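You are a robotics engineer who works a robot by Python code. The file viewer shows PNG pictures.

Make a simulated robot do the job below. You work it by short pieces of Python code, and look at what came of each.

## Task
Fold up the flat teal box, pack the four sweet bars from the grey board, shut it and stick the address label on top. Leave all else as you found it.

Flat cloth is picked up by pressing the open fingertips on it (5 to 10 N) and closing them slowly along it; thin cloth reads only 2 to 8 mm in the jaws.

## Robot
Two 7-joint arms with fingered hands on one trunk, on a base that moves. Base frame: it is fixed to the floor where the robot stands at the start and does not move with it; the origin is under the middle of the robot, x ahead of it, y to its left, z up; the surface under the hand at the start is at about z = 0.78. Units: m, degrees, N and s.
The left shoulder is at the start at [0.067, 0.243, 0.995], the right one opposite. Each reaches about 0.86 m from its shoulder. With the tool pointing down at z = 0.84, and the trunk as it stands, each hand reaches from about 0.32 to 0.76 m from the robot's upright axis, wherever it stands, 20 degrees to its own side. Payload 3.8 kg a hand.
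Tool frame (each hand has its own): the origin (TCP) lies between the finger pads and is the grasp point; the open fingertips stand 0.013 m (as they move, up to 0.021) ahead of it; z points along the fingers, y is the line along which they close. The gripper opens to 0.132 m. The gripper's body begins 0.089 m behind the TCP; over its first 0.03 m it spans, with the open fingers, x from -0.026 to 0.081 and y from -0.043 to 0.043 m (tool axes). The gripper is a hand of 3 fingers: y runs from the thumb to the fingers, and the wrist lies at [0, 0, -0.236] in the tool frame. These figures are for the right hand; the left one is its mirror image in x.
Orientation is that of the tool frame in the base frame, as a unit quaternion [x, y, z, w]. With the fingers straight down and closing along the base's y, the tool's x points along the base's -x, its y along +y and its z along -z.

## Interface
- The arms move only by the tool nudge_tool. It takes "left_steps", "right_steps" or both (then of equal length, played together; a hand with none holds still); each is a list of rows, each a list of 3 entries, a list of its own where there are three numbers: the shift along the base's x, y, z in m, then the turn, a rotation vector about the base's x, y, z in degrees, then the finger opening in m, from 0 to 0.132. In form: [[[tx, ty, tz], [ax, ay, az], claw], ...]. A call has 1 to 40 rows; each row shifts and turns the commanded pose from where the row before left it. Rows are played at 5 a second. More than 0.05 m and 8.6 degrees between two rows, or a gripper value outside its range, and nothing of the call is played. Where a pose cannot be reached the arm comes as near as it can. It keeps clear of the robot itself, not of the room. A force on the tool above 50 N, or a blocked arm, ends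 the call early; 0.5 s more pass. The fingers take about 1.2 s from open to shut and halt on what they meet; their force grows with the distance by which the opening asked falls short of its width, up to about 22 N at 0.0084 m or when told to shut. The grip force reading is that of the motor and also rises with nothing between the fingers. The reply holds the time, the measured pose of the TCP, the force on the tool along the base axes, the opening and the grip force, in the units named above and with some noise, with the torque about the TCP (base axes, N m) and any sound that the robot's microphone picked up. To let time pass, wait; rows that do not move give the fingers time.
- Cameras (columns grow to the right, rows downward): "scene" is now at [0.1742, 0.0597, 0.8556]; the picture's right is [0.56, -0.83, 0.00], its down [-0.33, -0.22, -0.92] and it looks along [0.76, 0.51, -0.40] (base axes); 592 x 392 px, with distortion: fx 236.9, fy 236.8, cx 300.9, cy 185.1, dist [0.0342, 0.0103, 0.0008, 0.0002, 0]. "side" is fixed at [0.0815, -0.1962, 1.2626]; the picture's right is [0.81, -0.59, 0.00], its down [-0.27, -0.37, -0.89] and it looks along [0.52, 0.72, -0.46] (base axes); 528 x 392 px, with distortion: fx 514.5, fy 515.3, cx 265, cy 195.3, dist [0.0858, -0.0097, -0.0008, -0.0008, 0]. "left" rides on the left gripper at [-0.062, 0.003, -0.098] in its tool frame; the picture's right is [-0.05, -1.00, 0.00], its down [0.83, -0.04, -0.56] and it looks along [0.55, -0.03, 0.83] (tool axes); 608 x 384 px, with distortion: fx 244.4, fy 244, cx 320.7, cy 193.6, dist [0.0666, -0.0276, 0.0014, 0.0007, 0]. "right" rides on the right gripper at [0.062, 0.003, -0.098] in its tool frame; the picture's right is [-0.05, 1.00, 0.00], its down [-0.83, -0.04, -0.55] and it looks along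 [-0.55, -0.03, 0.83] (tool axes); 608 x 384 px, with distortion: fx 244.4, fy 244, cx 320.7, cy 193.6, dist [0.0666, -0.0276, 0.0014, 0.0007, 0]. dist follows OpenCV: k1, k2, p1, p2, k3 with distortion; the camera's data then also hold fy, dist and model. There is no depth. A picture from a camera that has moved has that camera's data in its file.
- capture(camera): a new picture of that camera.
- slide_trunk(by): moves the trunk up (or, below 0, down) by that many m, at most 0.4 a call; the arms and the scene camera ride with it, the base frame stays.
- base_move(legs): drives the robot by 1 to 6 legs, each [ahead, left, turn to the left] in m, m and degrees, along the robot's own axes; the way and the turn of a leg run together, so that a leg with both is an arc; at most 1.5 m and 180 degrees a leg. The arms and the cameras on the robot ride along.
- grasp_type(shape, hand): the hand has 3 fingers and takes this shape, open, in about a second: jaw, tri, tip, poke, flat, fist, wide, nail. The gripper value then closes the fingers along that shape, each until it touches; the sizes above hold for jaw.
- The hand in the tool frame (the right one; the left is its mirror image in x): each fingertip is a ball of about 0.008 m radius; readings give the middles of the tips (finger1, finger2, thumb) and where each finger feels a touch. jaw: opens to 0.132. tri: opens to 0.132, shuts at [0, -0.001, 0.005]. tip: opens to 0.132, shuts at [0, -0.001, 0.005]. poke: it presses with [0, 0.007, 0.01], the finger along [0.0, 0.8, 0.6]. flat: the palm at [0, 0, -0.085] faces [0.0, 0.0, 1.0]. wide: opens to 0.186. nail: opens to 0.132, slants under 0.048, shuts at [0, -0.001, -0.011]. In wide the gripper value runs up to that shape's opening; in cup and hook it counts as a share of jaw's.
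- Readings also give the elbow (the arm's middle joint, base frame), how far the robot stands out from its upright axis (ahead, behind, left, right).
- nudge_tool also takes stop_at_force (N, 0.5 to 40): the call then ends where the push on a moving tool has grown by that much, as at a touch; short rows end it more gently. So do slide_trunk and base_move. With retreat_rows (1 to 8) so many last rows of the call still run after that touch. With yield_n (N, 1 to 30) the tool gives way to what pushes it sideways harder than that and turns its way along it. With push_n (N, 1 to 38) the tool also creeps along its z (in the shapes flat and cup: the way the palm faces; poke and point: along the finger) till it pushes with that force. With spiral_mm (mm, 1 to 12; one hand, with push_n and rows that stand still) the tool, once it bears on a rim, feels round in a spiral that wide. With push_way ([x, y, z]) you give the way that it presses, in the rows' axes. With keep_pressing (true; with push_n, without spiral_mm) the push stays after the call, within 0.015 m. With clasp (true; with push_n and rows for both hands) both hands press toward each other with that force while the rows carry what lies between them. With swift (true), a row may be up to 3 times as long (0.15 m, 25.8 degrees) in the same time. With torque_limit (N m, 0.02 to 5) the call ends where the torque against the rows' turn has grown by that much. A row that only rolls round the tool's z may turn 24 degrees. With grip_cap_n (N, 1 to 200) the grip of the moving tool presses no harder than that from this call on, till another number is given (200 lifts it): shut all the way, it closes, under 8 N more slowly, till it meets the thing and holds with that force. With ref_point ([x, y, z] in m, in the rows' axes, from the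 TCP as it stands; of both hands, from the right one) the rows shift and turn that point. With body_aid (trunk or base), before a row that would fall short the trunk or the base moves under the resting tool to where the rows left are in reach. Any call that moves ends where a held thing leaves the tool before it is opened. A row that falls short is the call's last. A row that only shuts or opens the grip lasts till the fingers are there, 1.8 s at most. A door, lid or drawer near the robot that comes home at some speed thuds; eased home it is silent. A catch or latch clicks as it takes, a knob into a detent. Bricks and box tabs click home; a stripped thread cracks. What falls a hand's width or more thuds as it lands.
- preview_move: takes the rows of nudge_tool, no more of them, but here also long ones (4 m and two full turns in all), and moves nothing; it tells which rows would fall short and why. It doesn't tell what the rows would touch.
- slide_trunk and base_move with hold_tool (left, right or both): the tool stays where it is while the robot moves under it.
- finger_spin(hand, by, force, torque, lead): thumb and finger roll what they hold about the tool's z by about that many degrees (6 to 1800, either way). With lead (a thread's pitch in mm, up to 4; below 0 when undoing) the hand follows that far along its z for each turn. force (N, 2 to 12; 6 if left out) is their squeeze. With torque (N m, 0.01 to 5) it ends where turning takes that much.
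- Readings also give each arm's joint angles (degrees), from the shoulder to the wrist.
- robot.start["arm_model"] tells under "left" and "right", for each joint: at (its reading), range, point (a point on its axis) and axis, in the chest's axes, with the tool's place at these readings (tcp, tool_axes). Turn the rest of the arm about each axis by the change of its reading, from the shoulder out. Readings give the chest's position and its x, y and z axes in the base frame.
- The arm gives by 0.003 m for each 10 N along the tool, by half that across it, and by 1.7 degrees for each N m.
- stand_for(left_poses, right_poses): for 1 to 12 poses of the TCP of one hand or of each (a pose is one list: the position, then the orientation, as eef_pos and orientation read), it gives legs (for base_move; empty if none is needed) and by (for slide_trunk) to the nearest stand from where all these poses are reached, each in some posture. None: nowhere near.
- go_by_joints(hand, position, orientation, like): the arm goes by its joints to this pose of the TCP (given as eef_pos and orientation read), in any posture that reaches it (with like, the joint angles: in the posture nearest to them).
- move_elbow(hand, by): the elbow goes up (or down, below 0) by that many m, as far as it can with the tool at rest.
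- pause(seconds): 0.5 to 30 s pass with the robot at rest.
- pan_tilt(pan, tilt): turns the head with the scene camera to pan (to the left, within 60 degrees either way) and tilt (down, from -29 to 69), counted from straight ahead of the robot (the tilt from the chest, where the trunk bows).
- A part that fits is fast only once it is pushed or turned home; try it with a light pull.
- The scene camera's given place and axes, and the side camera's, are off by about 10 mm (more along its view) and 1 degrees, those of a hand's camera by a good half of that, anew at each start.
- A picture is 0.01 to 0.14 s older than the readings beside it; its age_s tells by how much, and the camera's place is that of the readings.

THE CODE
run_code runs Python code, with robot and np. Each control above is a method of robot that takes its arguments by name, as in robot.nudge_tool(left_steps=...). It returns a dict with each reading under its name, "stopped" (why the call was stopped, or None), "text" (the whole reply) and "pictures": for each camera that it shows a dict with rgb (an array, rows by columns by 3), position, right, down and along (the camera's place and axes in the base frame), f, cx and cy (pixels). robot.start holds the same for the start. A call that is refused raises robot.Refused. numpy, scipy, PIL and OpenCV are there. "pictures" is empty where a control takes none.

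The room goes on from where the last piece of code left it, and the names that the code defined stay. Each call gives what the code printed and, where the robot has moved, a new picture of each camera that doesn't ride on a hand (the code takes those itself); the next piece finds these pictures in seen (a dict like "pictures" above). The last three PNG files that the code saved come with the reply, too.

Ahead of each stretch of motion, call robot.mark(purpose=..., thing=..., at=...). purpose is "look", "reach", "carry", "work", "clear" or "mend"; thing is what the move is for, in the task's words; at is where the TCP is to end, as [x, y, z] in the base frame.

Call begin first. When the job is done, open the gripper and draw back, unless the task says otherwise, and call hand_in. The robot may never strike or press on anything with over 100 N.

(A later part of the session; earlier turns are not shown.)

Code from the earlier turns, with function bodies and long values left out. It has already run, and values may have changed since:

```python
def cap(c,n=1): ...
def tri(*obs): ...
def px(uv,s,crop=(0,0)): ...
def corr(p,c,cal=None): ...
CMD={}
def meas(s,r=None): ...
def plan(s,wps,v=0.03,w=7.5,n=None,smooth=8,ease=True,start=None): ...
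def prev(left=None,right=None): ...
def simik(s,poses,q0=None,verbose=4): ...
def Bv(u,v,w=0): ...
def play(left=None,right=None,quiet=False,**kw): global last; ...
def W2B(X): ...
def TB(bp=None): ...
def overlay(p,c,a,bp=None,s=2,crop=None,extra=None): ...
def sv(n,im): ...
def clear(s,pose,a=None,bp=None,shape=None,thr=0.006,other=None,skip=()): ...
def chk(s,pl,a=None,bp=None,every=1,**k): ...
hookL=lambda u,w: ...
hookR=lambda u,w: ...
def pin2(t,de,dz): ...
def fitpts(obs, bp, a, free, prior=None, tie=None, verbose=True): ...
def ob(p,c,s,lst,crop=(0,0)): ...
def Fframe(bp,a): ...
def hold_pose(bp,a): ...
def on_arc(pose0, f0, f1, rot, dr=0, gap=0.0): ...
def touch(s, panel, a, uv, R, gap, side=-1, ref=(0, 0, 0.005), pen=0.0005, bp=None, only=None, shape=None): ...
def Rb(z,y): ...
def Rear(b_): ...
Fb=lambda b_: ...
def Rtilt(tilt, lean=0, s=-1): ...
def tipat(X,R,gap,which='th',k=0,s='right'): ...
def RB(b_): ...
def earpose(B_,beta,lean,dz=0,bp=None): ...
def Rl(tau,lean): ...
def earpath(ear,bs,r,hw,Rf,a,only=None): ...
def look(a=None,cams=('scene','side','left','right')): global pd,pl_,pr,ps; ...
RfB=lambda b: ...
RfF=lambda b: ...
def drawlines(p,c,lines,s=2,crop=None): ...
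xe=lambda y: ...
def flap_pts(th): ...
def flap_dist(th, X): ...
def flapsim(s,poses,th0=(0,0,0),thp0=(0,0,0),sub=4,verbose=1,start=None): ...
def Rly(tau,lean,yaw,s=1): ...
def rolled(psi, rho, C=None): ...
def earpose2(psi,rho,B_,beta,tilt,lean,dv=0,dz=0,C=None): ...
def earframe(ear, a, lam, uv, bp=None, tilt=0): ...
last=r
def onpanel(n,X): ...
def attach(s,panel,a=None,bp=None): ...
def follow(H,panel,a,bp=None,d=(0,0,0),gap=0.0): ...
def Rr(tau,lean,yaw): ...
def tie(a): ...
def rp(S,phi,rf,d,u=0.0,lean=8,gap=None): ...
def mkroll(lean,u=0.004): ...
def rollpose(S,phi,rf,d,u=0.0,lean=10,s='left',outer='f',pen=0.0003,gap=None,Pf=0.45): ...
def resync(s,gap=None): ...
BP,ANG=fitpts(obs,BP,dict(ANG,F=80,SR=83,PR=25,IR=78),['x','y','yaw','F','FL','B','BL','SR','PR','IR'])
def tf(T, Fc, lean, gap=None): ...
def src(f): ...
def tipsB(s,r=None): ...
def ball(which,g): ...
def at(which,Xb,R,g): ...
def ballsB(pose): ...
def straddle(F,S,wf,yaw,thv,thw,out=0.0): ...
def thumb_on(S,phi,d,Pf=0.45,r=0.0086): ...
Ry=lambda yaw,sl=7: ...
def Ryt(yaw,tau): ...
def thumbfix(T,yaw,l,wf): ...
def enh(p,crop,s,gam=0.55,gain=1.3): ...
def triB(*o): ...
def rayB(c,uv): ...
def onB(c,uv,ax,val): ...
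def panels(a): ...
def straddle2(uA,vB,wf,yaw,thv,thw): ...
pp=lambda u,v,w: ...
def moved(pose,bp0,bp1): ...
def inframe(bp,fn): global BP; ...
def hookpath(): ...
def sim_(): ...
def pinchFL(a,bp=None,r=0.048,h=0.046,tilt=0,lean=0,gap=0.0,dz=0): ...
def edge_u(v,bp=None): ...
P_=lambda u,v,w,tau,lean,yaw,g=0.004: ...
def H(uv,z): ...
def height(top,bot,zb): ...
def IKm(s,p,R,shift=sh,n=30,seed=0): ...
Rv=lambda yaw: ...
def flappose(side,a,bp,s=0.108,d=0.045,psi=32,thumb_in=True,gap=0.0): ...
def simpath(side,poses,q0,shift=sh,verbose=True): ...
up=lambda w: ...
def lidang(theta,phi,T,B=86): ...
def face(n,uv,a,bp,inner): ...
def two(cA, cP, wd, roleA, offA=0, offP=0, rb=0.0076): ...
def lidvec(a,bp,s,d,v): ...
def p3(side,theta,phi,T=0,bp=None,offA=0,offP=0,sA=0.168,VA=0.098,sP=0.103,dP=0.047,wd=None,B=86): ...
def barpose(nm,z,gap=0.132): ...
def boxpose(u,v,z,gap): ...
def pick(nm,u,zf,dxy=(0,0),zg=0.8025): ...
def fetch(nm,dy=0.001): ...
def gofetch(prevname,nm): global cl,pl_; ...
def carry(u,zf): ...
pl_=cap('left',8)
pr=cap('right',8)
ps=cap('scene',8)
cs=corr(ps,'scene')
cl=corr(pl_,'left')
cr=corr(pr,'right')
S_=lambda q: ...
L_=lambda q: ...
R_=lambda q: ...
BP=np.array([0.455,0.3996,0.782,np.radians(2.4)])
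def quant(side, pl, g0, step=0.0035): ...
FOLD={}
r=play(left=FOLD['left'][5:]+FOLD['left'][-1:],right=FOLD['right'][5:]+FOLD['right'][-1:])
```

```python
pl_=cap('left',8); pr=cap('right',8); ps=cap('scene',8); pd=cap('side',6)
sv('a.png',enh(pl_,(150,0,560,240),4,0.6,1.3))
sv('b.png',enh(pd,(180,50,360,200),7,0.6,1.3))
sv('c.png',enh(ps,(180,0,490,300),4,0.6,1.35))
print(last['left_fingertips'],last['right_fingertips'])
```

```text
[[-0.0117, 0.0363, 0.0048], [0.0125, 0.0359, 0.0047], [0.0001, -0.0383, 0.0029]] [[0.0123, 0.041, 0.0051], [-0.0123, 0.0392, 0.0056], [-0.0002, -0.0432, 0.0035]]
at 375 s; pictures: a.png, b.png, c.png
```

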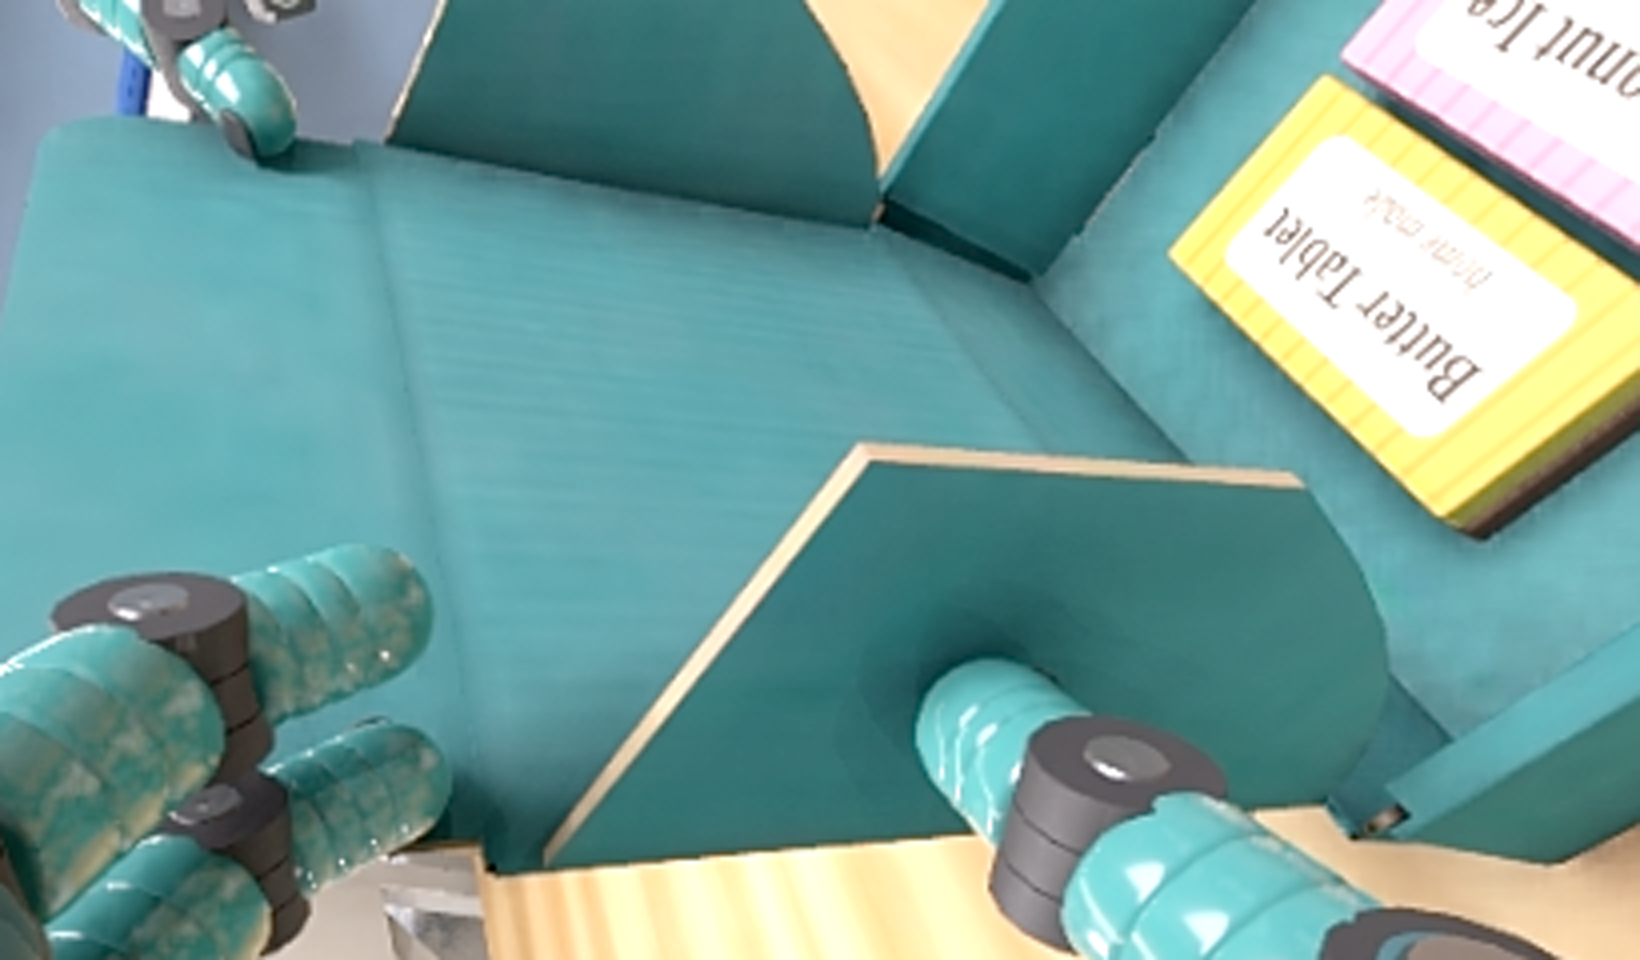

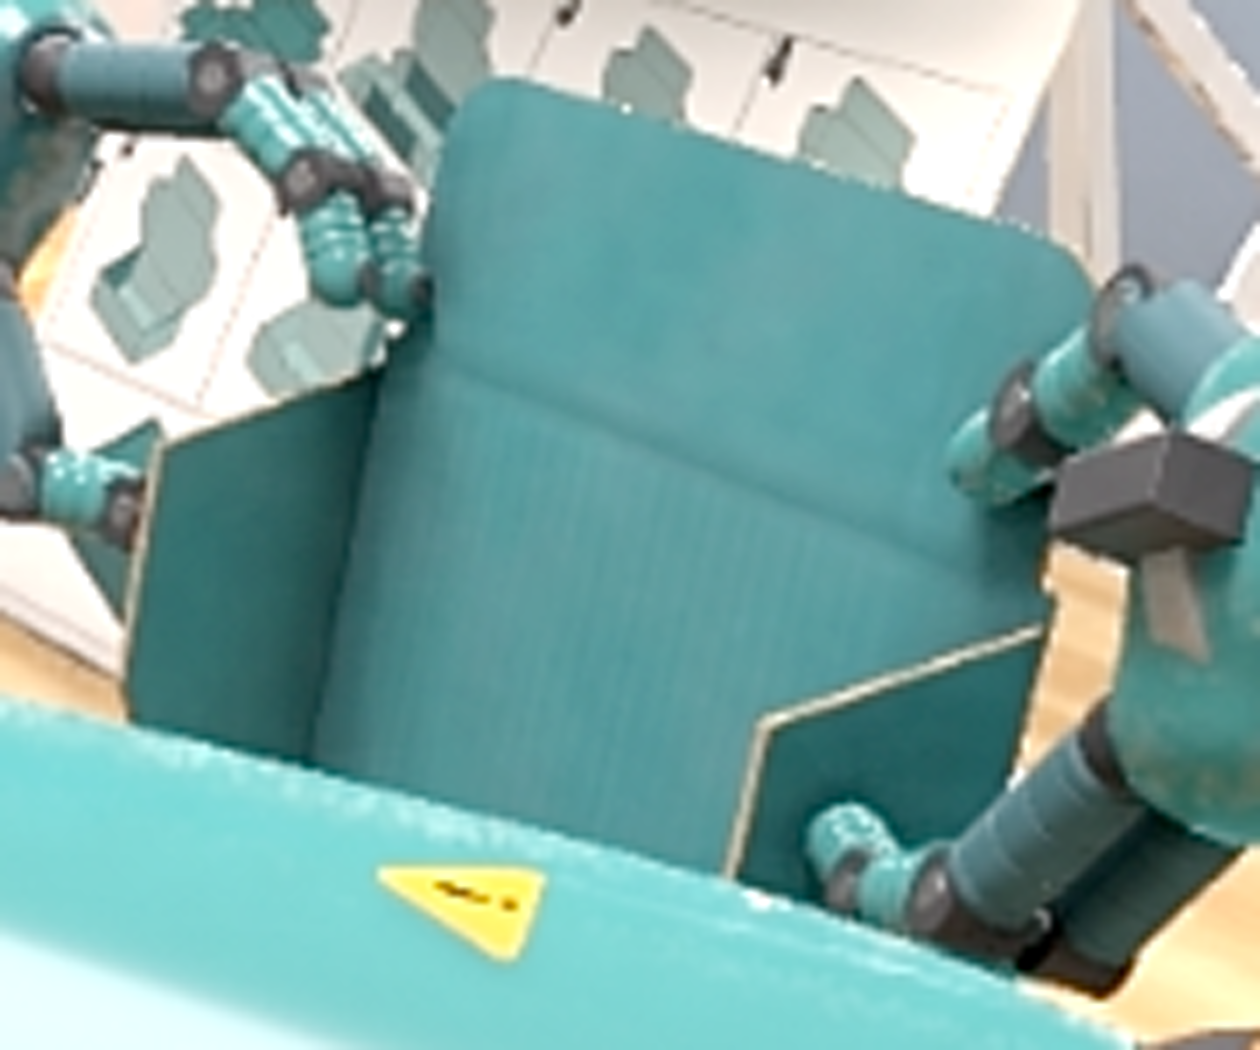

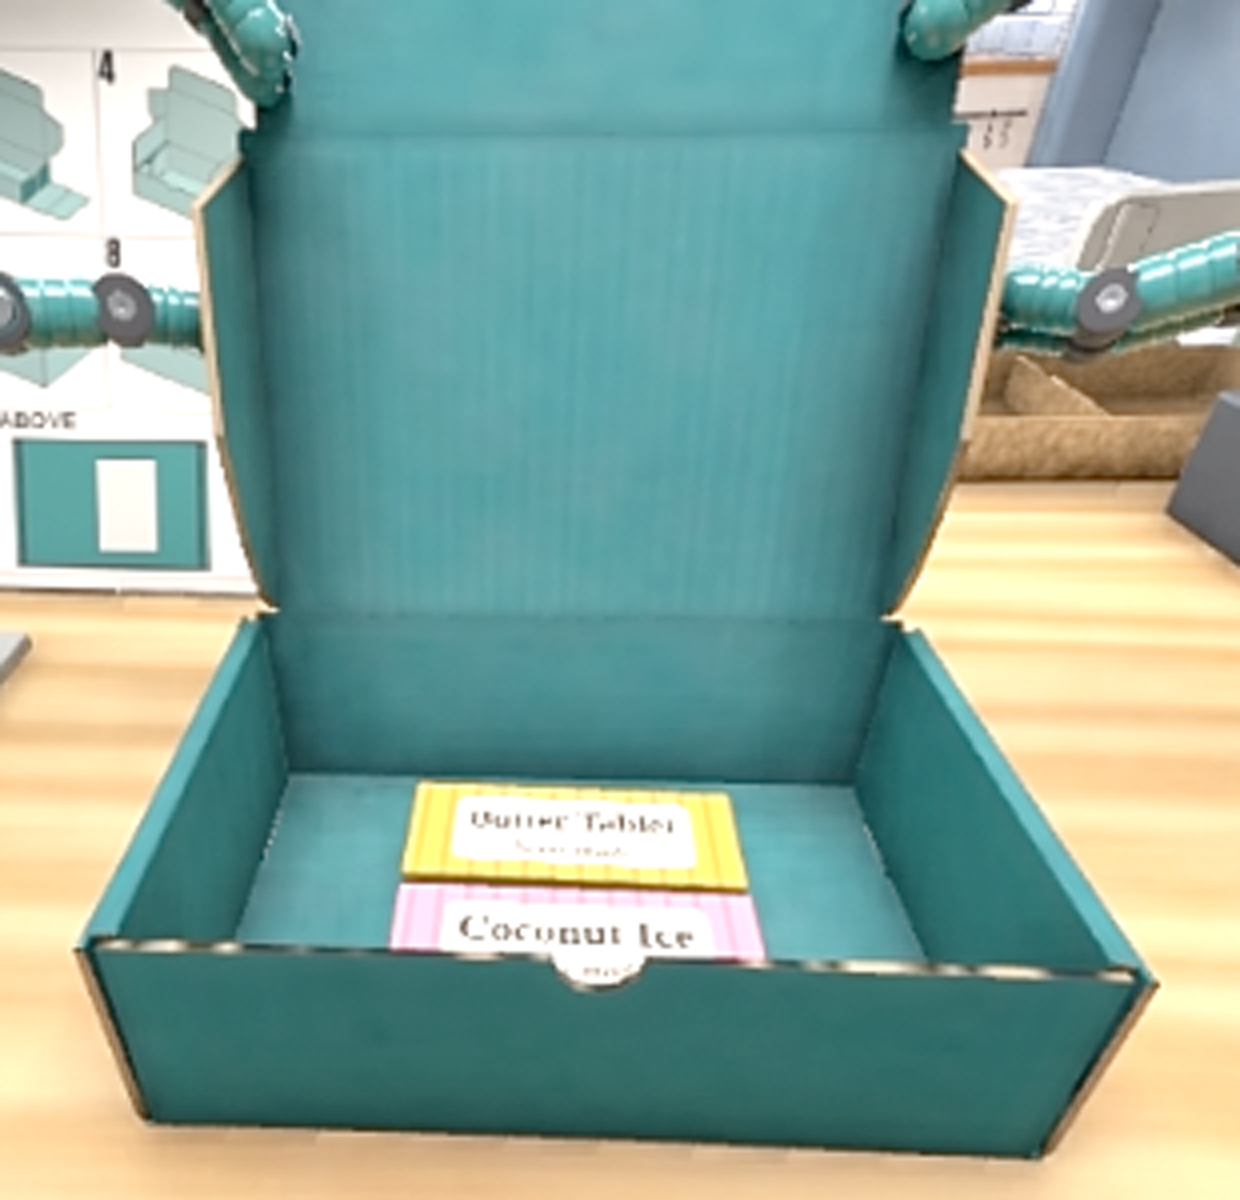

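```python
obsS=ob(ps,'scene',4,[('bot',(-0.0815,0.1245),(143,1117)),('bot',(-0.0815,-0.1245),(1046,1152)),('bot',(0.0785,0.1165),(290,772)),('bot',(0.0785,-0.1165),(855,787)),
  ('SL',(-0.081,0.1955),(78,949)),('SR',(-0.081,-0.1955),(1158,986)),('Lid',(0.1535,0.112),(273,612)),('Lid',(0.1535,-0.112),(888,619)),('Lid',(0.3071,0.113),(241,130)),('Lid',(0.3071,-0.113),(966,126)),
  ('DL',(0.2775,0.176),(199,208)),('DR',(0.2775,-0.176),(1009,205)),('DL',(0.2207,0.176),(218,436)),('DR',(0.2207,-0.176),(966,440))],(180,0))
obsL=ob(pl_,'left',4,[('DL',(0.2775,0.176),(862,444)),('DL',(0.2207,0.176),(1293,473)),('DL',(0.2995,0.113),(545,855)),('Lid',(0.3071,0.113),(487,862)),('Lid',(0.3071,-0.113),(353,143)),('DR',(0.2995,-0.113),(392,143)),('bot',(0.0785,-0.1165),(1033,283)),('Lid',(0.1535,-0.112),(872,228))],(150,0))
obsD=ob(pd,'side',7,[('DL',(0.2775,0.176),(161,445)),('DL',(0.2207,0.176),(128,686)),('DR',(0.2775,-0.176),(762,722)),('DR',(0.2995,-0.113),(1040,628)),('T',(0.375,0.09),(505,76)),('T',(0.375,-0.09),(1045,235))],(180,50))
b,a=fitpts(obsS+obsL+obsD,BP+np.array([-0.03,0,0,0]),{**ANG,'Lid':-12},['x','y','yaw','B','Lid','DL','DR','T'])
BP=b; ANG.update(a)
def inlid(X,a=None,bp=None,n='Lid'):
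    M=np.linalg.inv(TB(BP if bp is None else bp)@panels(a or ANG)[0][n]); q=M[:3,:3]@X+M[:3,3]; return np.array([q[0]-0.1535,q[2],q[1]]).round(4)
for s in ('left','right'):
    p,R=meas(s); print(s,[inlid(p+R@np.array(t)).tolist() for t in last[s+'_fingertips']],'touch',[None if t is None else inlid(p+R@np.array(t)).tolist() for t in last[s+'_touch']])
sv('a.png',overlay(ps,'scene',ANG,s=2)); sv('b.png',np.vstack([overlay(pl_,'left',ANG,s=2),overlay(pr,'right',ANG,s=2)]))
```

```text
bp [0.4224 0.3949 0.782  0.0472] yaw 2.70 {'F': 90.5, 'B': 82.2, 'Lid': -7.7, 'T': 5.8, 'FR': 88.0, 'FL': 89.0, 'BR': 88.0, 'BL': 89.0, 'DR': 96.9, 'DL': 93.6, 'SR': 90.0, 'SL': 90.0, 'PR': 88.0, 'PL': 88.0, 'IR': 92.0, 'IL': 92.0}
 resid [1.1 1.9 0.6 0.5 4.1 3.8 3.4 2.1 1.6 0.8 4.  0.1 4.5 1.2 1.9 1.2 2.2 4.8 3.3 2.  1.8 1.  3.3 2.5 3.5 2.5 2.4 1.4]
left [[0.1687, 0.0322, 0.0968], [0.1657, 0.0096, 0.1049], [0.0982, 0.037, 0.1233]] touch [None, [0.1652, 0.0023, 0.1047], [0.0902, 0.0392, 0.1122]]
right [[0.0992, 0.0268, -0.124], [0.1055, 0.0485, -0.1139], [0.178, 0.0118, -0.0953]] touch [None, [0.1001, 0.0497, -0.1062], [0.1782, 0.0019, -0.0875]]
at 375 s; pictures: a.png, b.png
```

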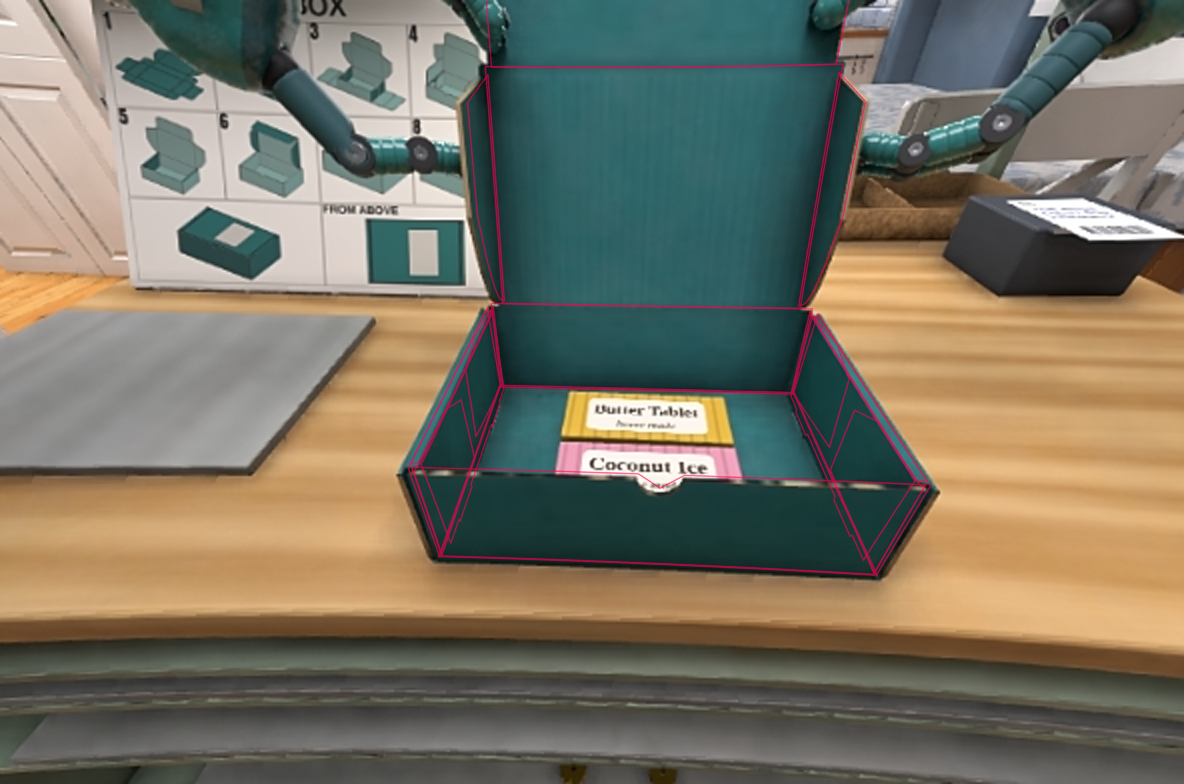

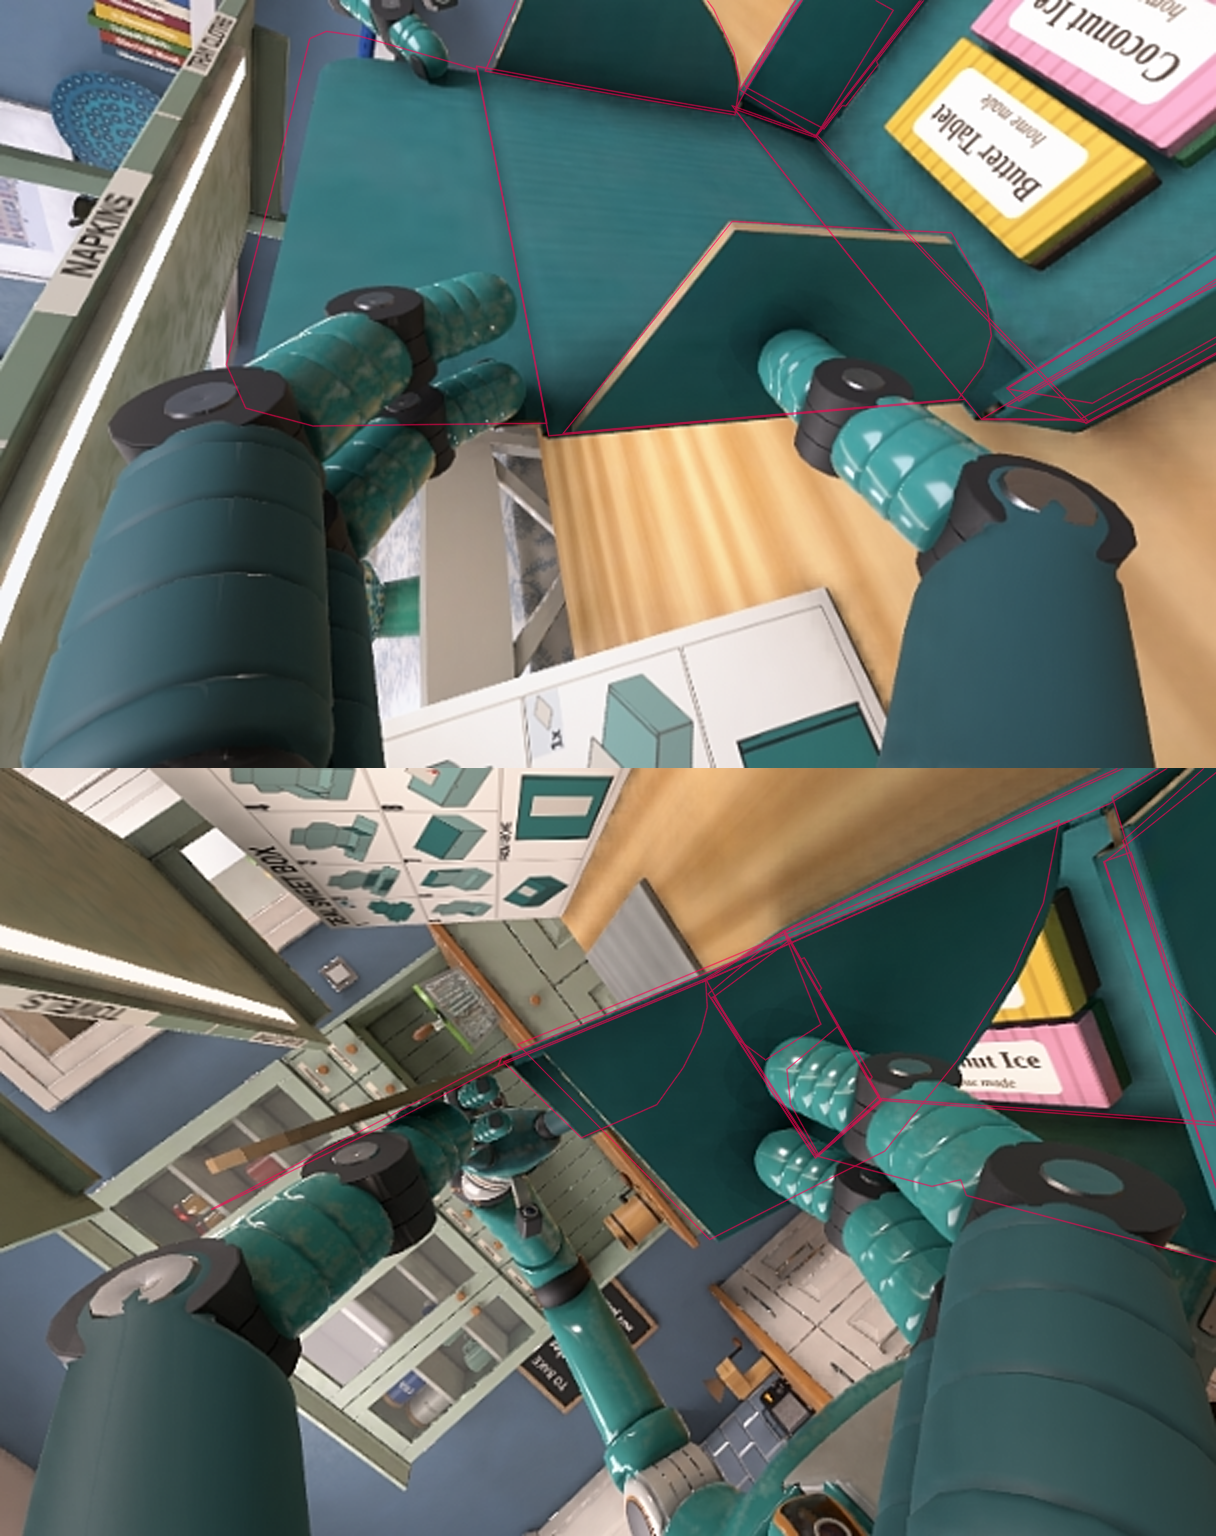

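```python
th0=180-ANG['B']-ANG['Lid']; print(th0)
M0=TB(BP)@panels(ANG)[0]['Lid']
def lidmove(pose,theta,du=0.0,B=None,M0_=None):
    B=ANG['B'] if B is None else B
    bp=BP.copy(); bp[:2]+=Bv(du,0,0)[:2]
    M=TB(bp)@panels({**ANG,'B':B,'Lid':180-theta-B})[0]['Lid']@np.linalg.inv(M0 if M0_ is None else M0_)
    return [M[:3,:3]@pose[0]+M[:3,3],M[:3,:3]@pose[1],pose[2]]
ths=[103,98,92,86,80,74,68,62,57,52.5,48.5,45.5,43.5,42.4,42]
dus=[0,0,0,0,0,0,0.001,0.003,0.007,0.012,0.018,0.024,0.029,0.033,0.035]
LOW={s:[lidmove(CMD[s],t,d) for t,d in zip(ths,dus)] for s in ('left','right')}
prev(left=LOW['left'],right=LOW['right'])
simik('left',LOW['left'],verbose=5); simik('right',LOW['right'],verbose=5)
bpe=BP.copy(); bpe[:2]+=Bv(0.035,0,0)[:2]
for s in LOW: print(clear(s,LOW[s][-1],{**ANG,'Lid':180-42-ANG['B'],'T':0},bpe,thr=0.012))
```

```text
105.51985497652424
PREVIEW: every row is in reach
left fingertips at the last pose, as now bent (base frame): [[0.393, 0.489, 0.943], [0.409, 0.498, 0.958], [0.442, 0.517, 0.892]]
right fingertips at the last pose, as now bent (base frame): [[0.461, 0.274, 0.9], [0.442, 0.282, 0.888], [0.412, 0.3, 0.964]]
l 0 [0.507 0.514 0.995] [ 64.  72. -60. 100. 145. -34. -52.] 0.0 0.0 elb [0.21 0.9  1.13] wr [0.45 0.72 1.09]
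l 5 [0.439 0.511 0.978] [ 36.  73. -41. 120. 132. -17. -75.] 0.0 0.0 elb [0.14 0.93 1.08] wr [0.34 0.72 1.03]
l 10 [0.41  0.509 0.937] [  12.   52.  -21.  118.  122.  -25. -108.] 0.0 0.0 elb [0.05 0.89 0.96] wr [0.3  0.72 0.95]
l 14 [0.419 0.51  0.924] [  10.   43.  -16.  113.  120.  -32. -118.] 0.0 0.0 elb [0.04 0.85 0.92] wr [0.31 0.72 0.93]
r 0 [0.522 0.289 0.996] [ 62.  64. -48.  91. -48.  51. -39.] 0.0 0.0 elb [ 0.23 -0.08  1.1 ] wr [0.49 0.08 1.1 ]
r 5 [0.453 0.286 0.981] [ 39.  71. -37. 115. -54.  28. -63.] 0.0 0.0 elb [ 0.15 -0.12  1.07] wr [0.38 0.07 1.05]
r 10 [0.423 0.284 0.942] [  17.   55.  -22.  116.  -56.   28. -100.] 0.0 0.0 elb [ 0.08 -0.1   0.98] wr [0.32 0.07 0.97]
r 14 [0.431 0.285 0.928] [  15.   48.  -19.  111.  -56.   33. -110.] 0.0 0.0 elb [ 0.07 -0.07  0.94] wr [0.33 0.07 0.94]
['Lid:f2tip0 9', 'T:f2tip0 1', 'DL:thtip0 1']
['T:thtip0 1', 'DR:f2tip0 -1']
at 375 s; pictures: scene, side
```

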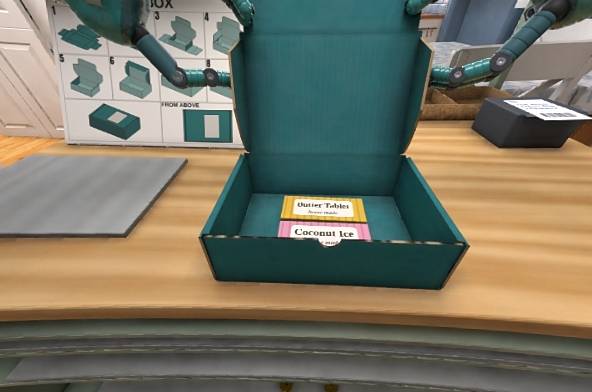

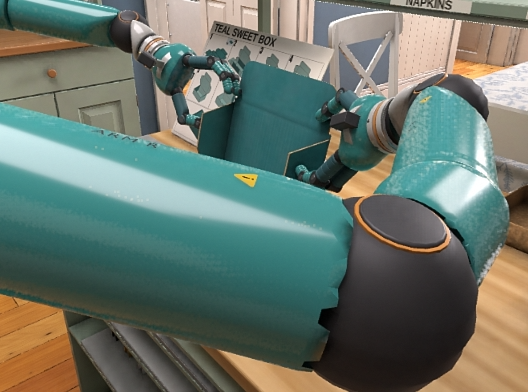

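```python
robot.mark(purpose='work',thing='lid of the teal box',at=LOW['left'][-1][0].round(3).tolist())
r=play(left=LOW['left'][:7],right=LOW['right'][:7])
look({**ANG,'Lid':180-68-ANG['B'],'T':0})
```

```text
t 377.7 stopped None
left pos [0.426, 0.5096, 0.9687] q [0.772, 0.072, 0.219, 0.592] F [-0.1, 0.9, -0.6] gap 0.0559 grip 0.0 jaw J [31.6, 71.6, -39.5, 121.7, 134.5, -13.7, -86.3]
right pos [0.4408, 0.286, 0.9744] q [0.79, -0.087, 0.162, -0.585] F [-0.5, -0.4, 0.3] gap 0.0651 grip 0.0 jaw J [33.0, 69.7, -34.3, 117.2, -54.4, 24.7, -70.1]
  >> left_touch: [-, -, [0.005, -0.0417, 0.0141]]
  >> right_touch: [[0.0066, 0.0406, 0.0138], -, -]
  >> left joints allow a turn about the tool's z of: [110.0, -280.0]
  >> right joints allow a turn about the tool's z of: [350.0, -110.0]
  >> stops so far: 1
at 378 s; pictures: scene, side, a.png, c.png, b.png
```

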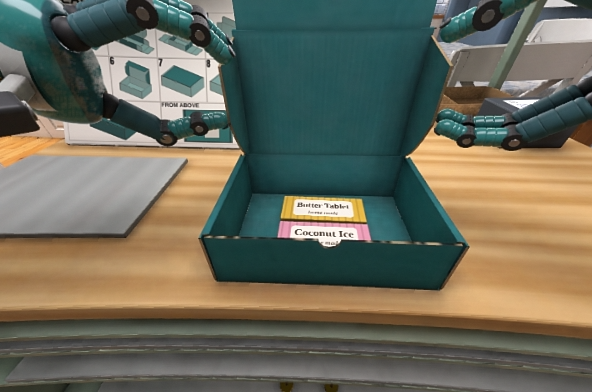

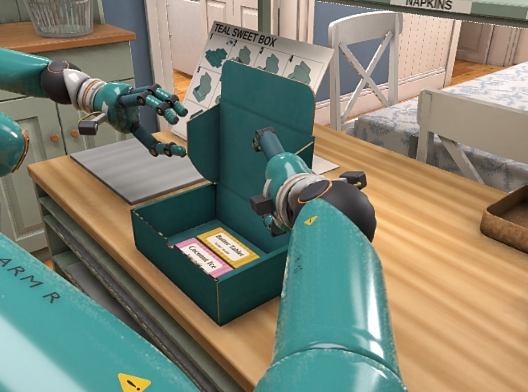

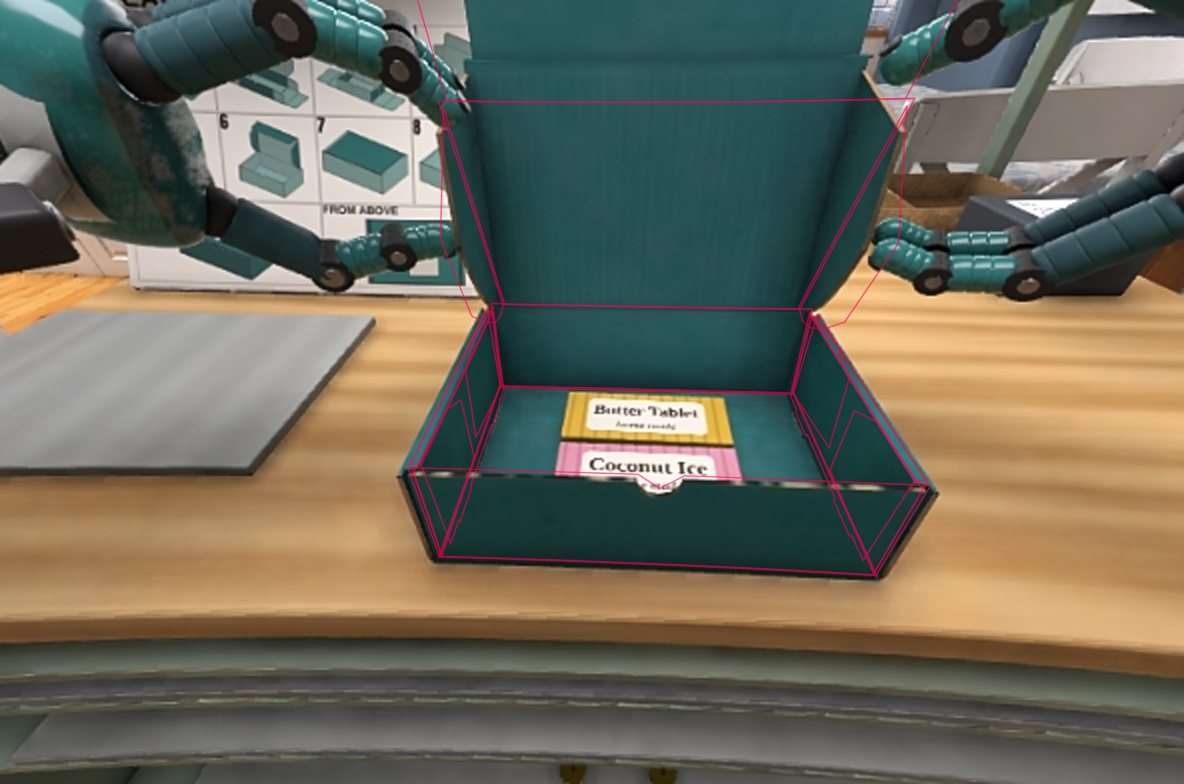

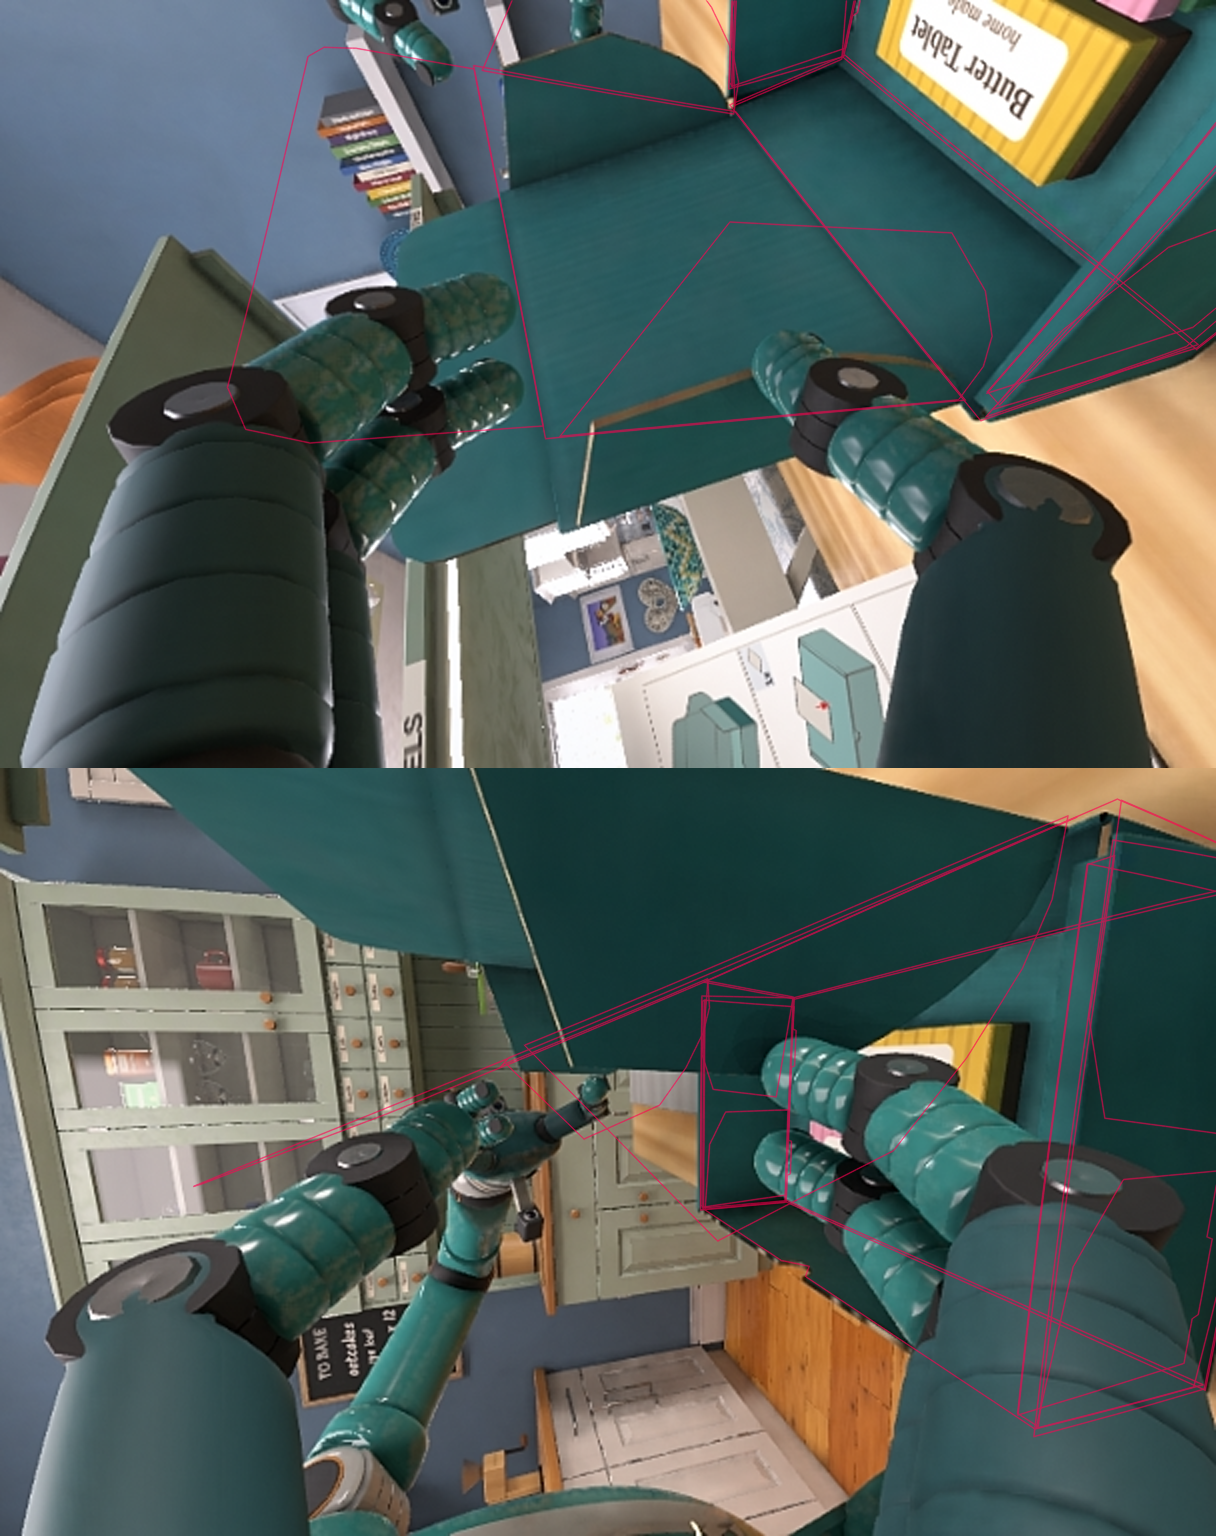

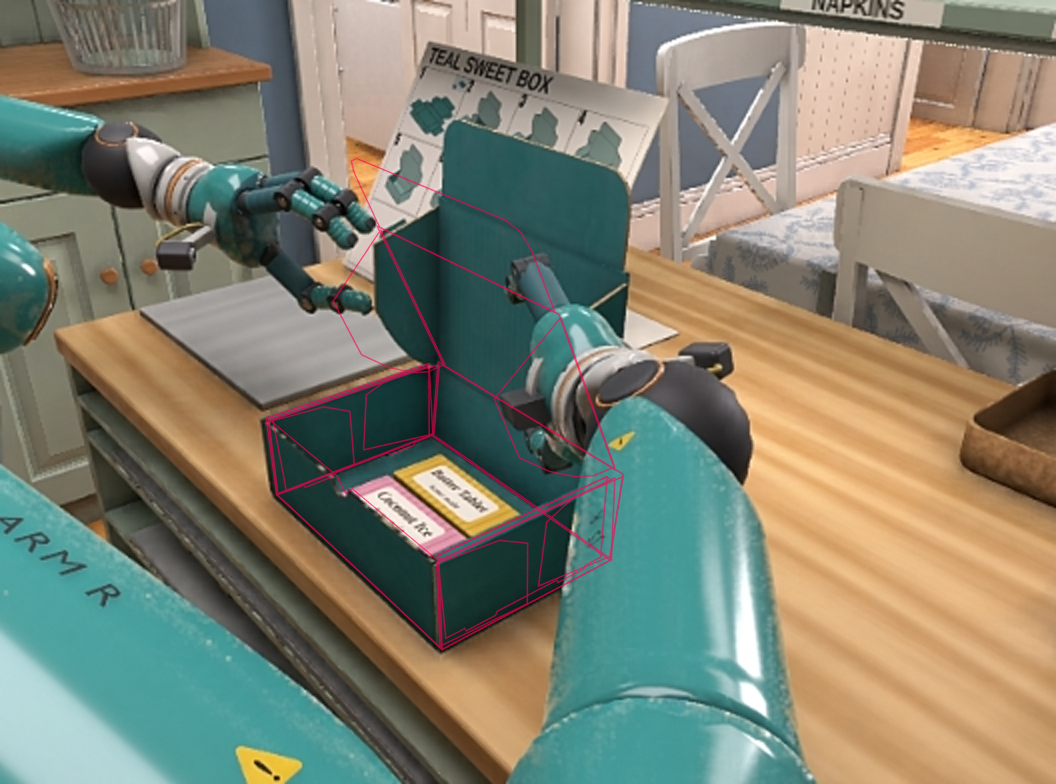

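```python
pl_=cap('left',8); pr=cap('right',8); ps=cap('scene',8); pd=cap('side',6)
sv('a.png',enh(pl_,(220,0,560,290),4,0.5,1.4))
sv('b.png',np.hstack([enh(pr,(220,0,608,200),3,0.5,1.4),enh(pd,(170,50,330,200),4,0.6,1.3)]))
sv('c.png',enh(ps,(180,0,490,300),4,0.6,1.35))
for s in ('left','right'):
    p,R=meas(s); print(s,[W2B(p+R@np.array(t)).round(4).tolist() for t in last[s+'_fingertips']],'touch',[None if t is None else W2B(p+R@np.array(t)).round(4).tolist() for t in last[s+'_touch']])
```

```text
left [[-0.0057, 0.0961, 0.2171], [0.0163, 0.1042, 0.2229], [0.0167, 0.1212, 0.1504]] touch [None, None, [0.0256, 0.1151, 0.1457]]
right [[0.0284, -0.122, 0.1551], [0.0057, -0.112, 0.1517], [0.0132, -0.0937, 0.231]] touch [[0.0263, -0.1122, 0.1511], None, None]
at 378 s; pictures: a.png, b.png, c.png
```

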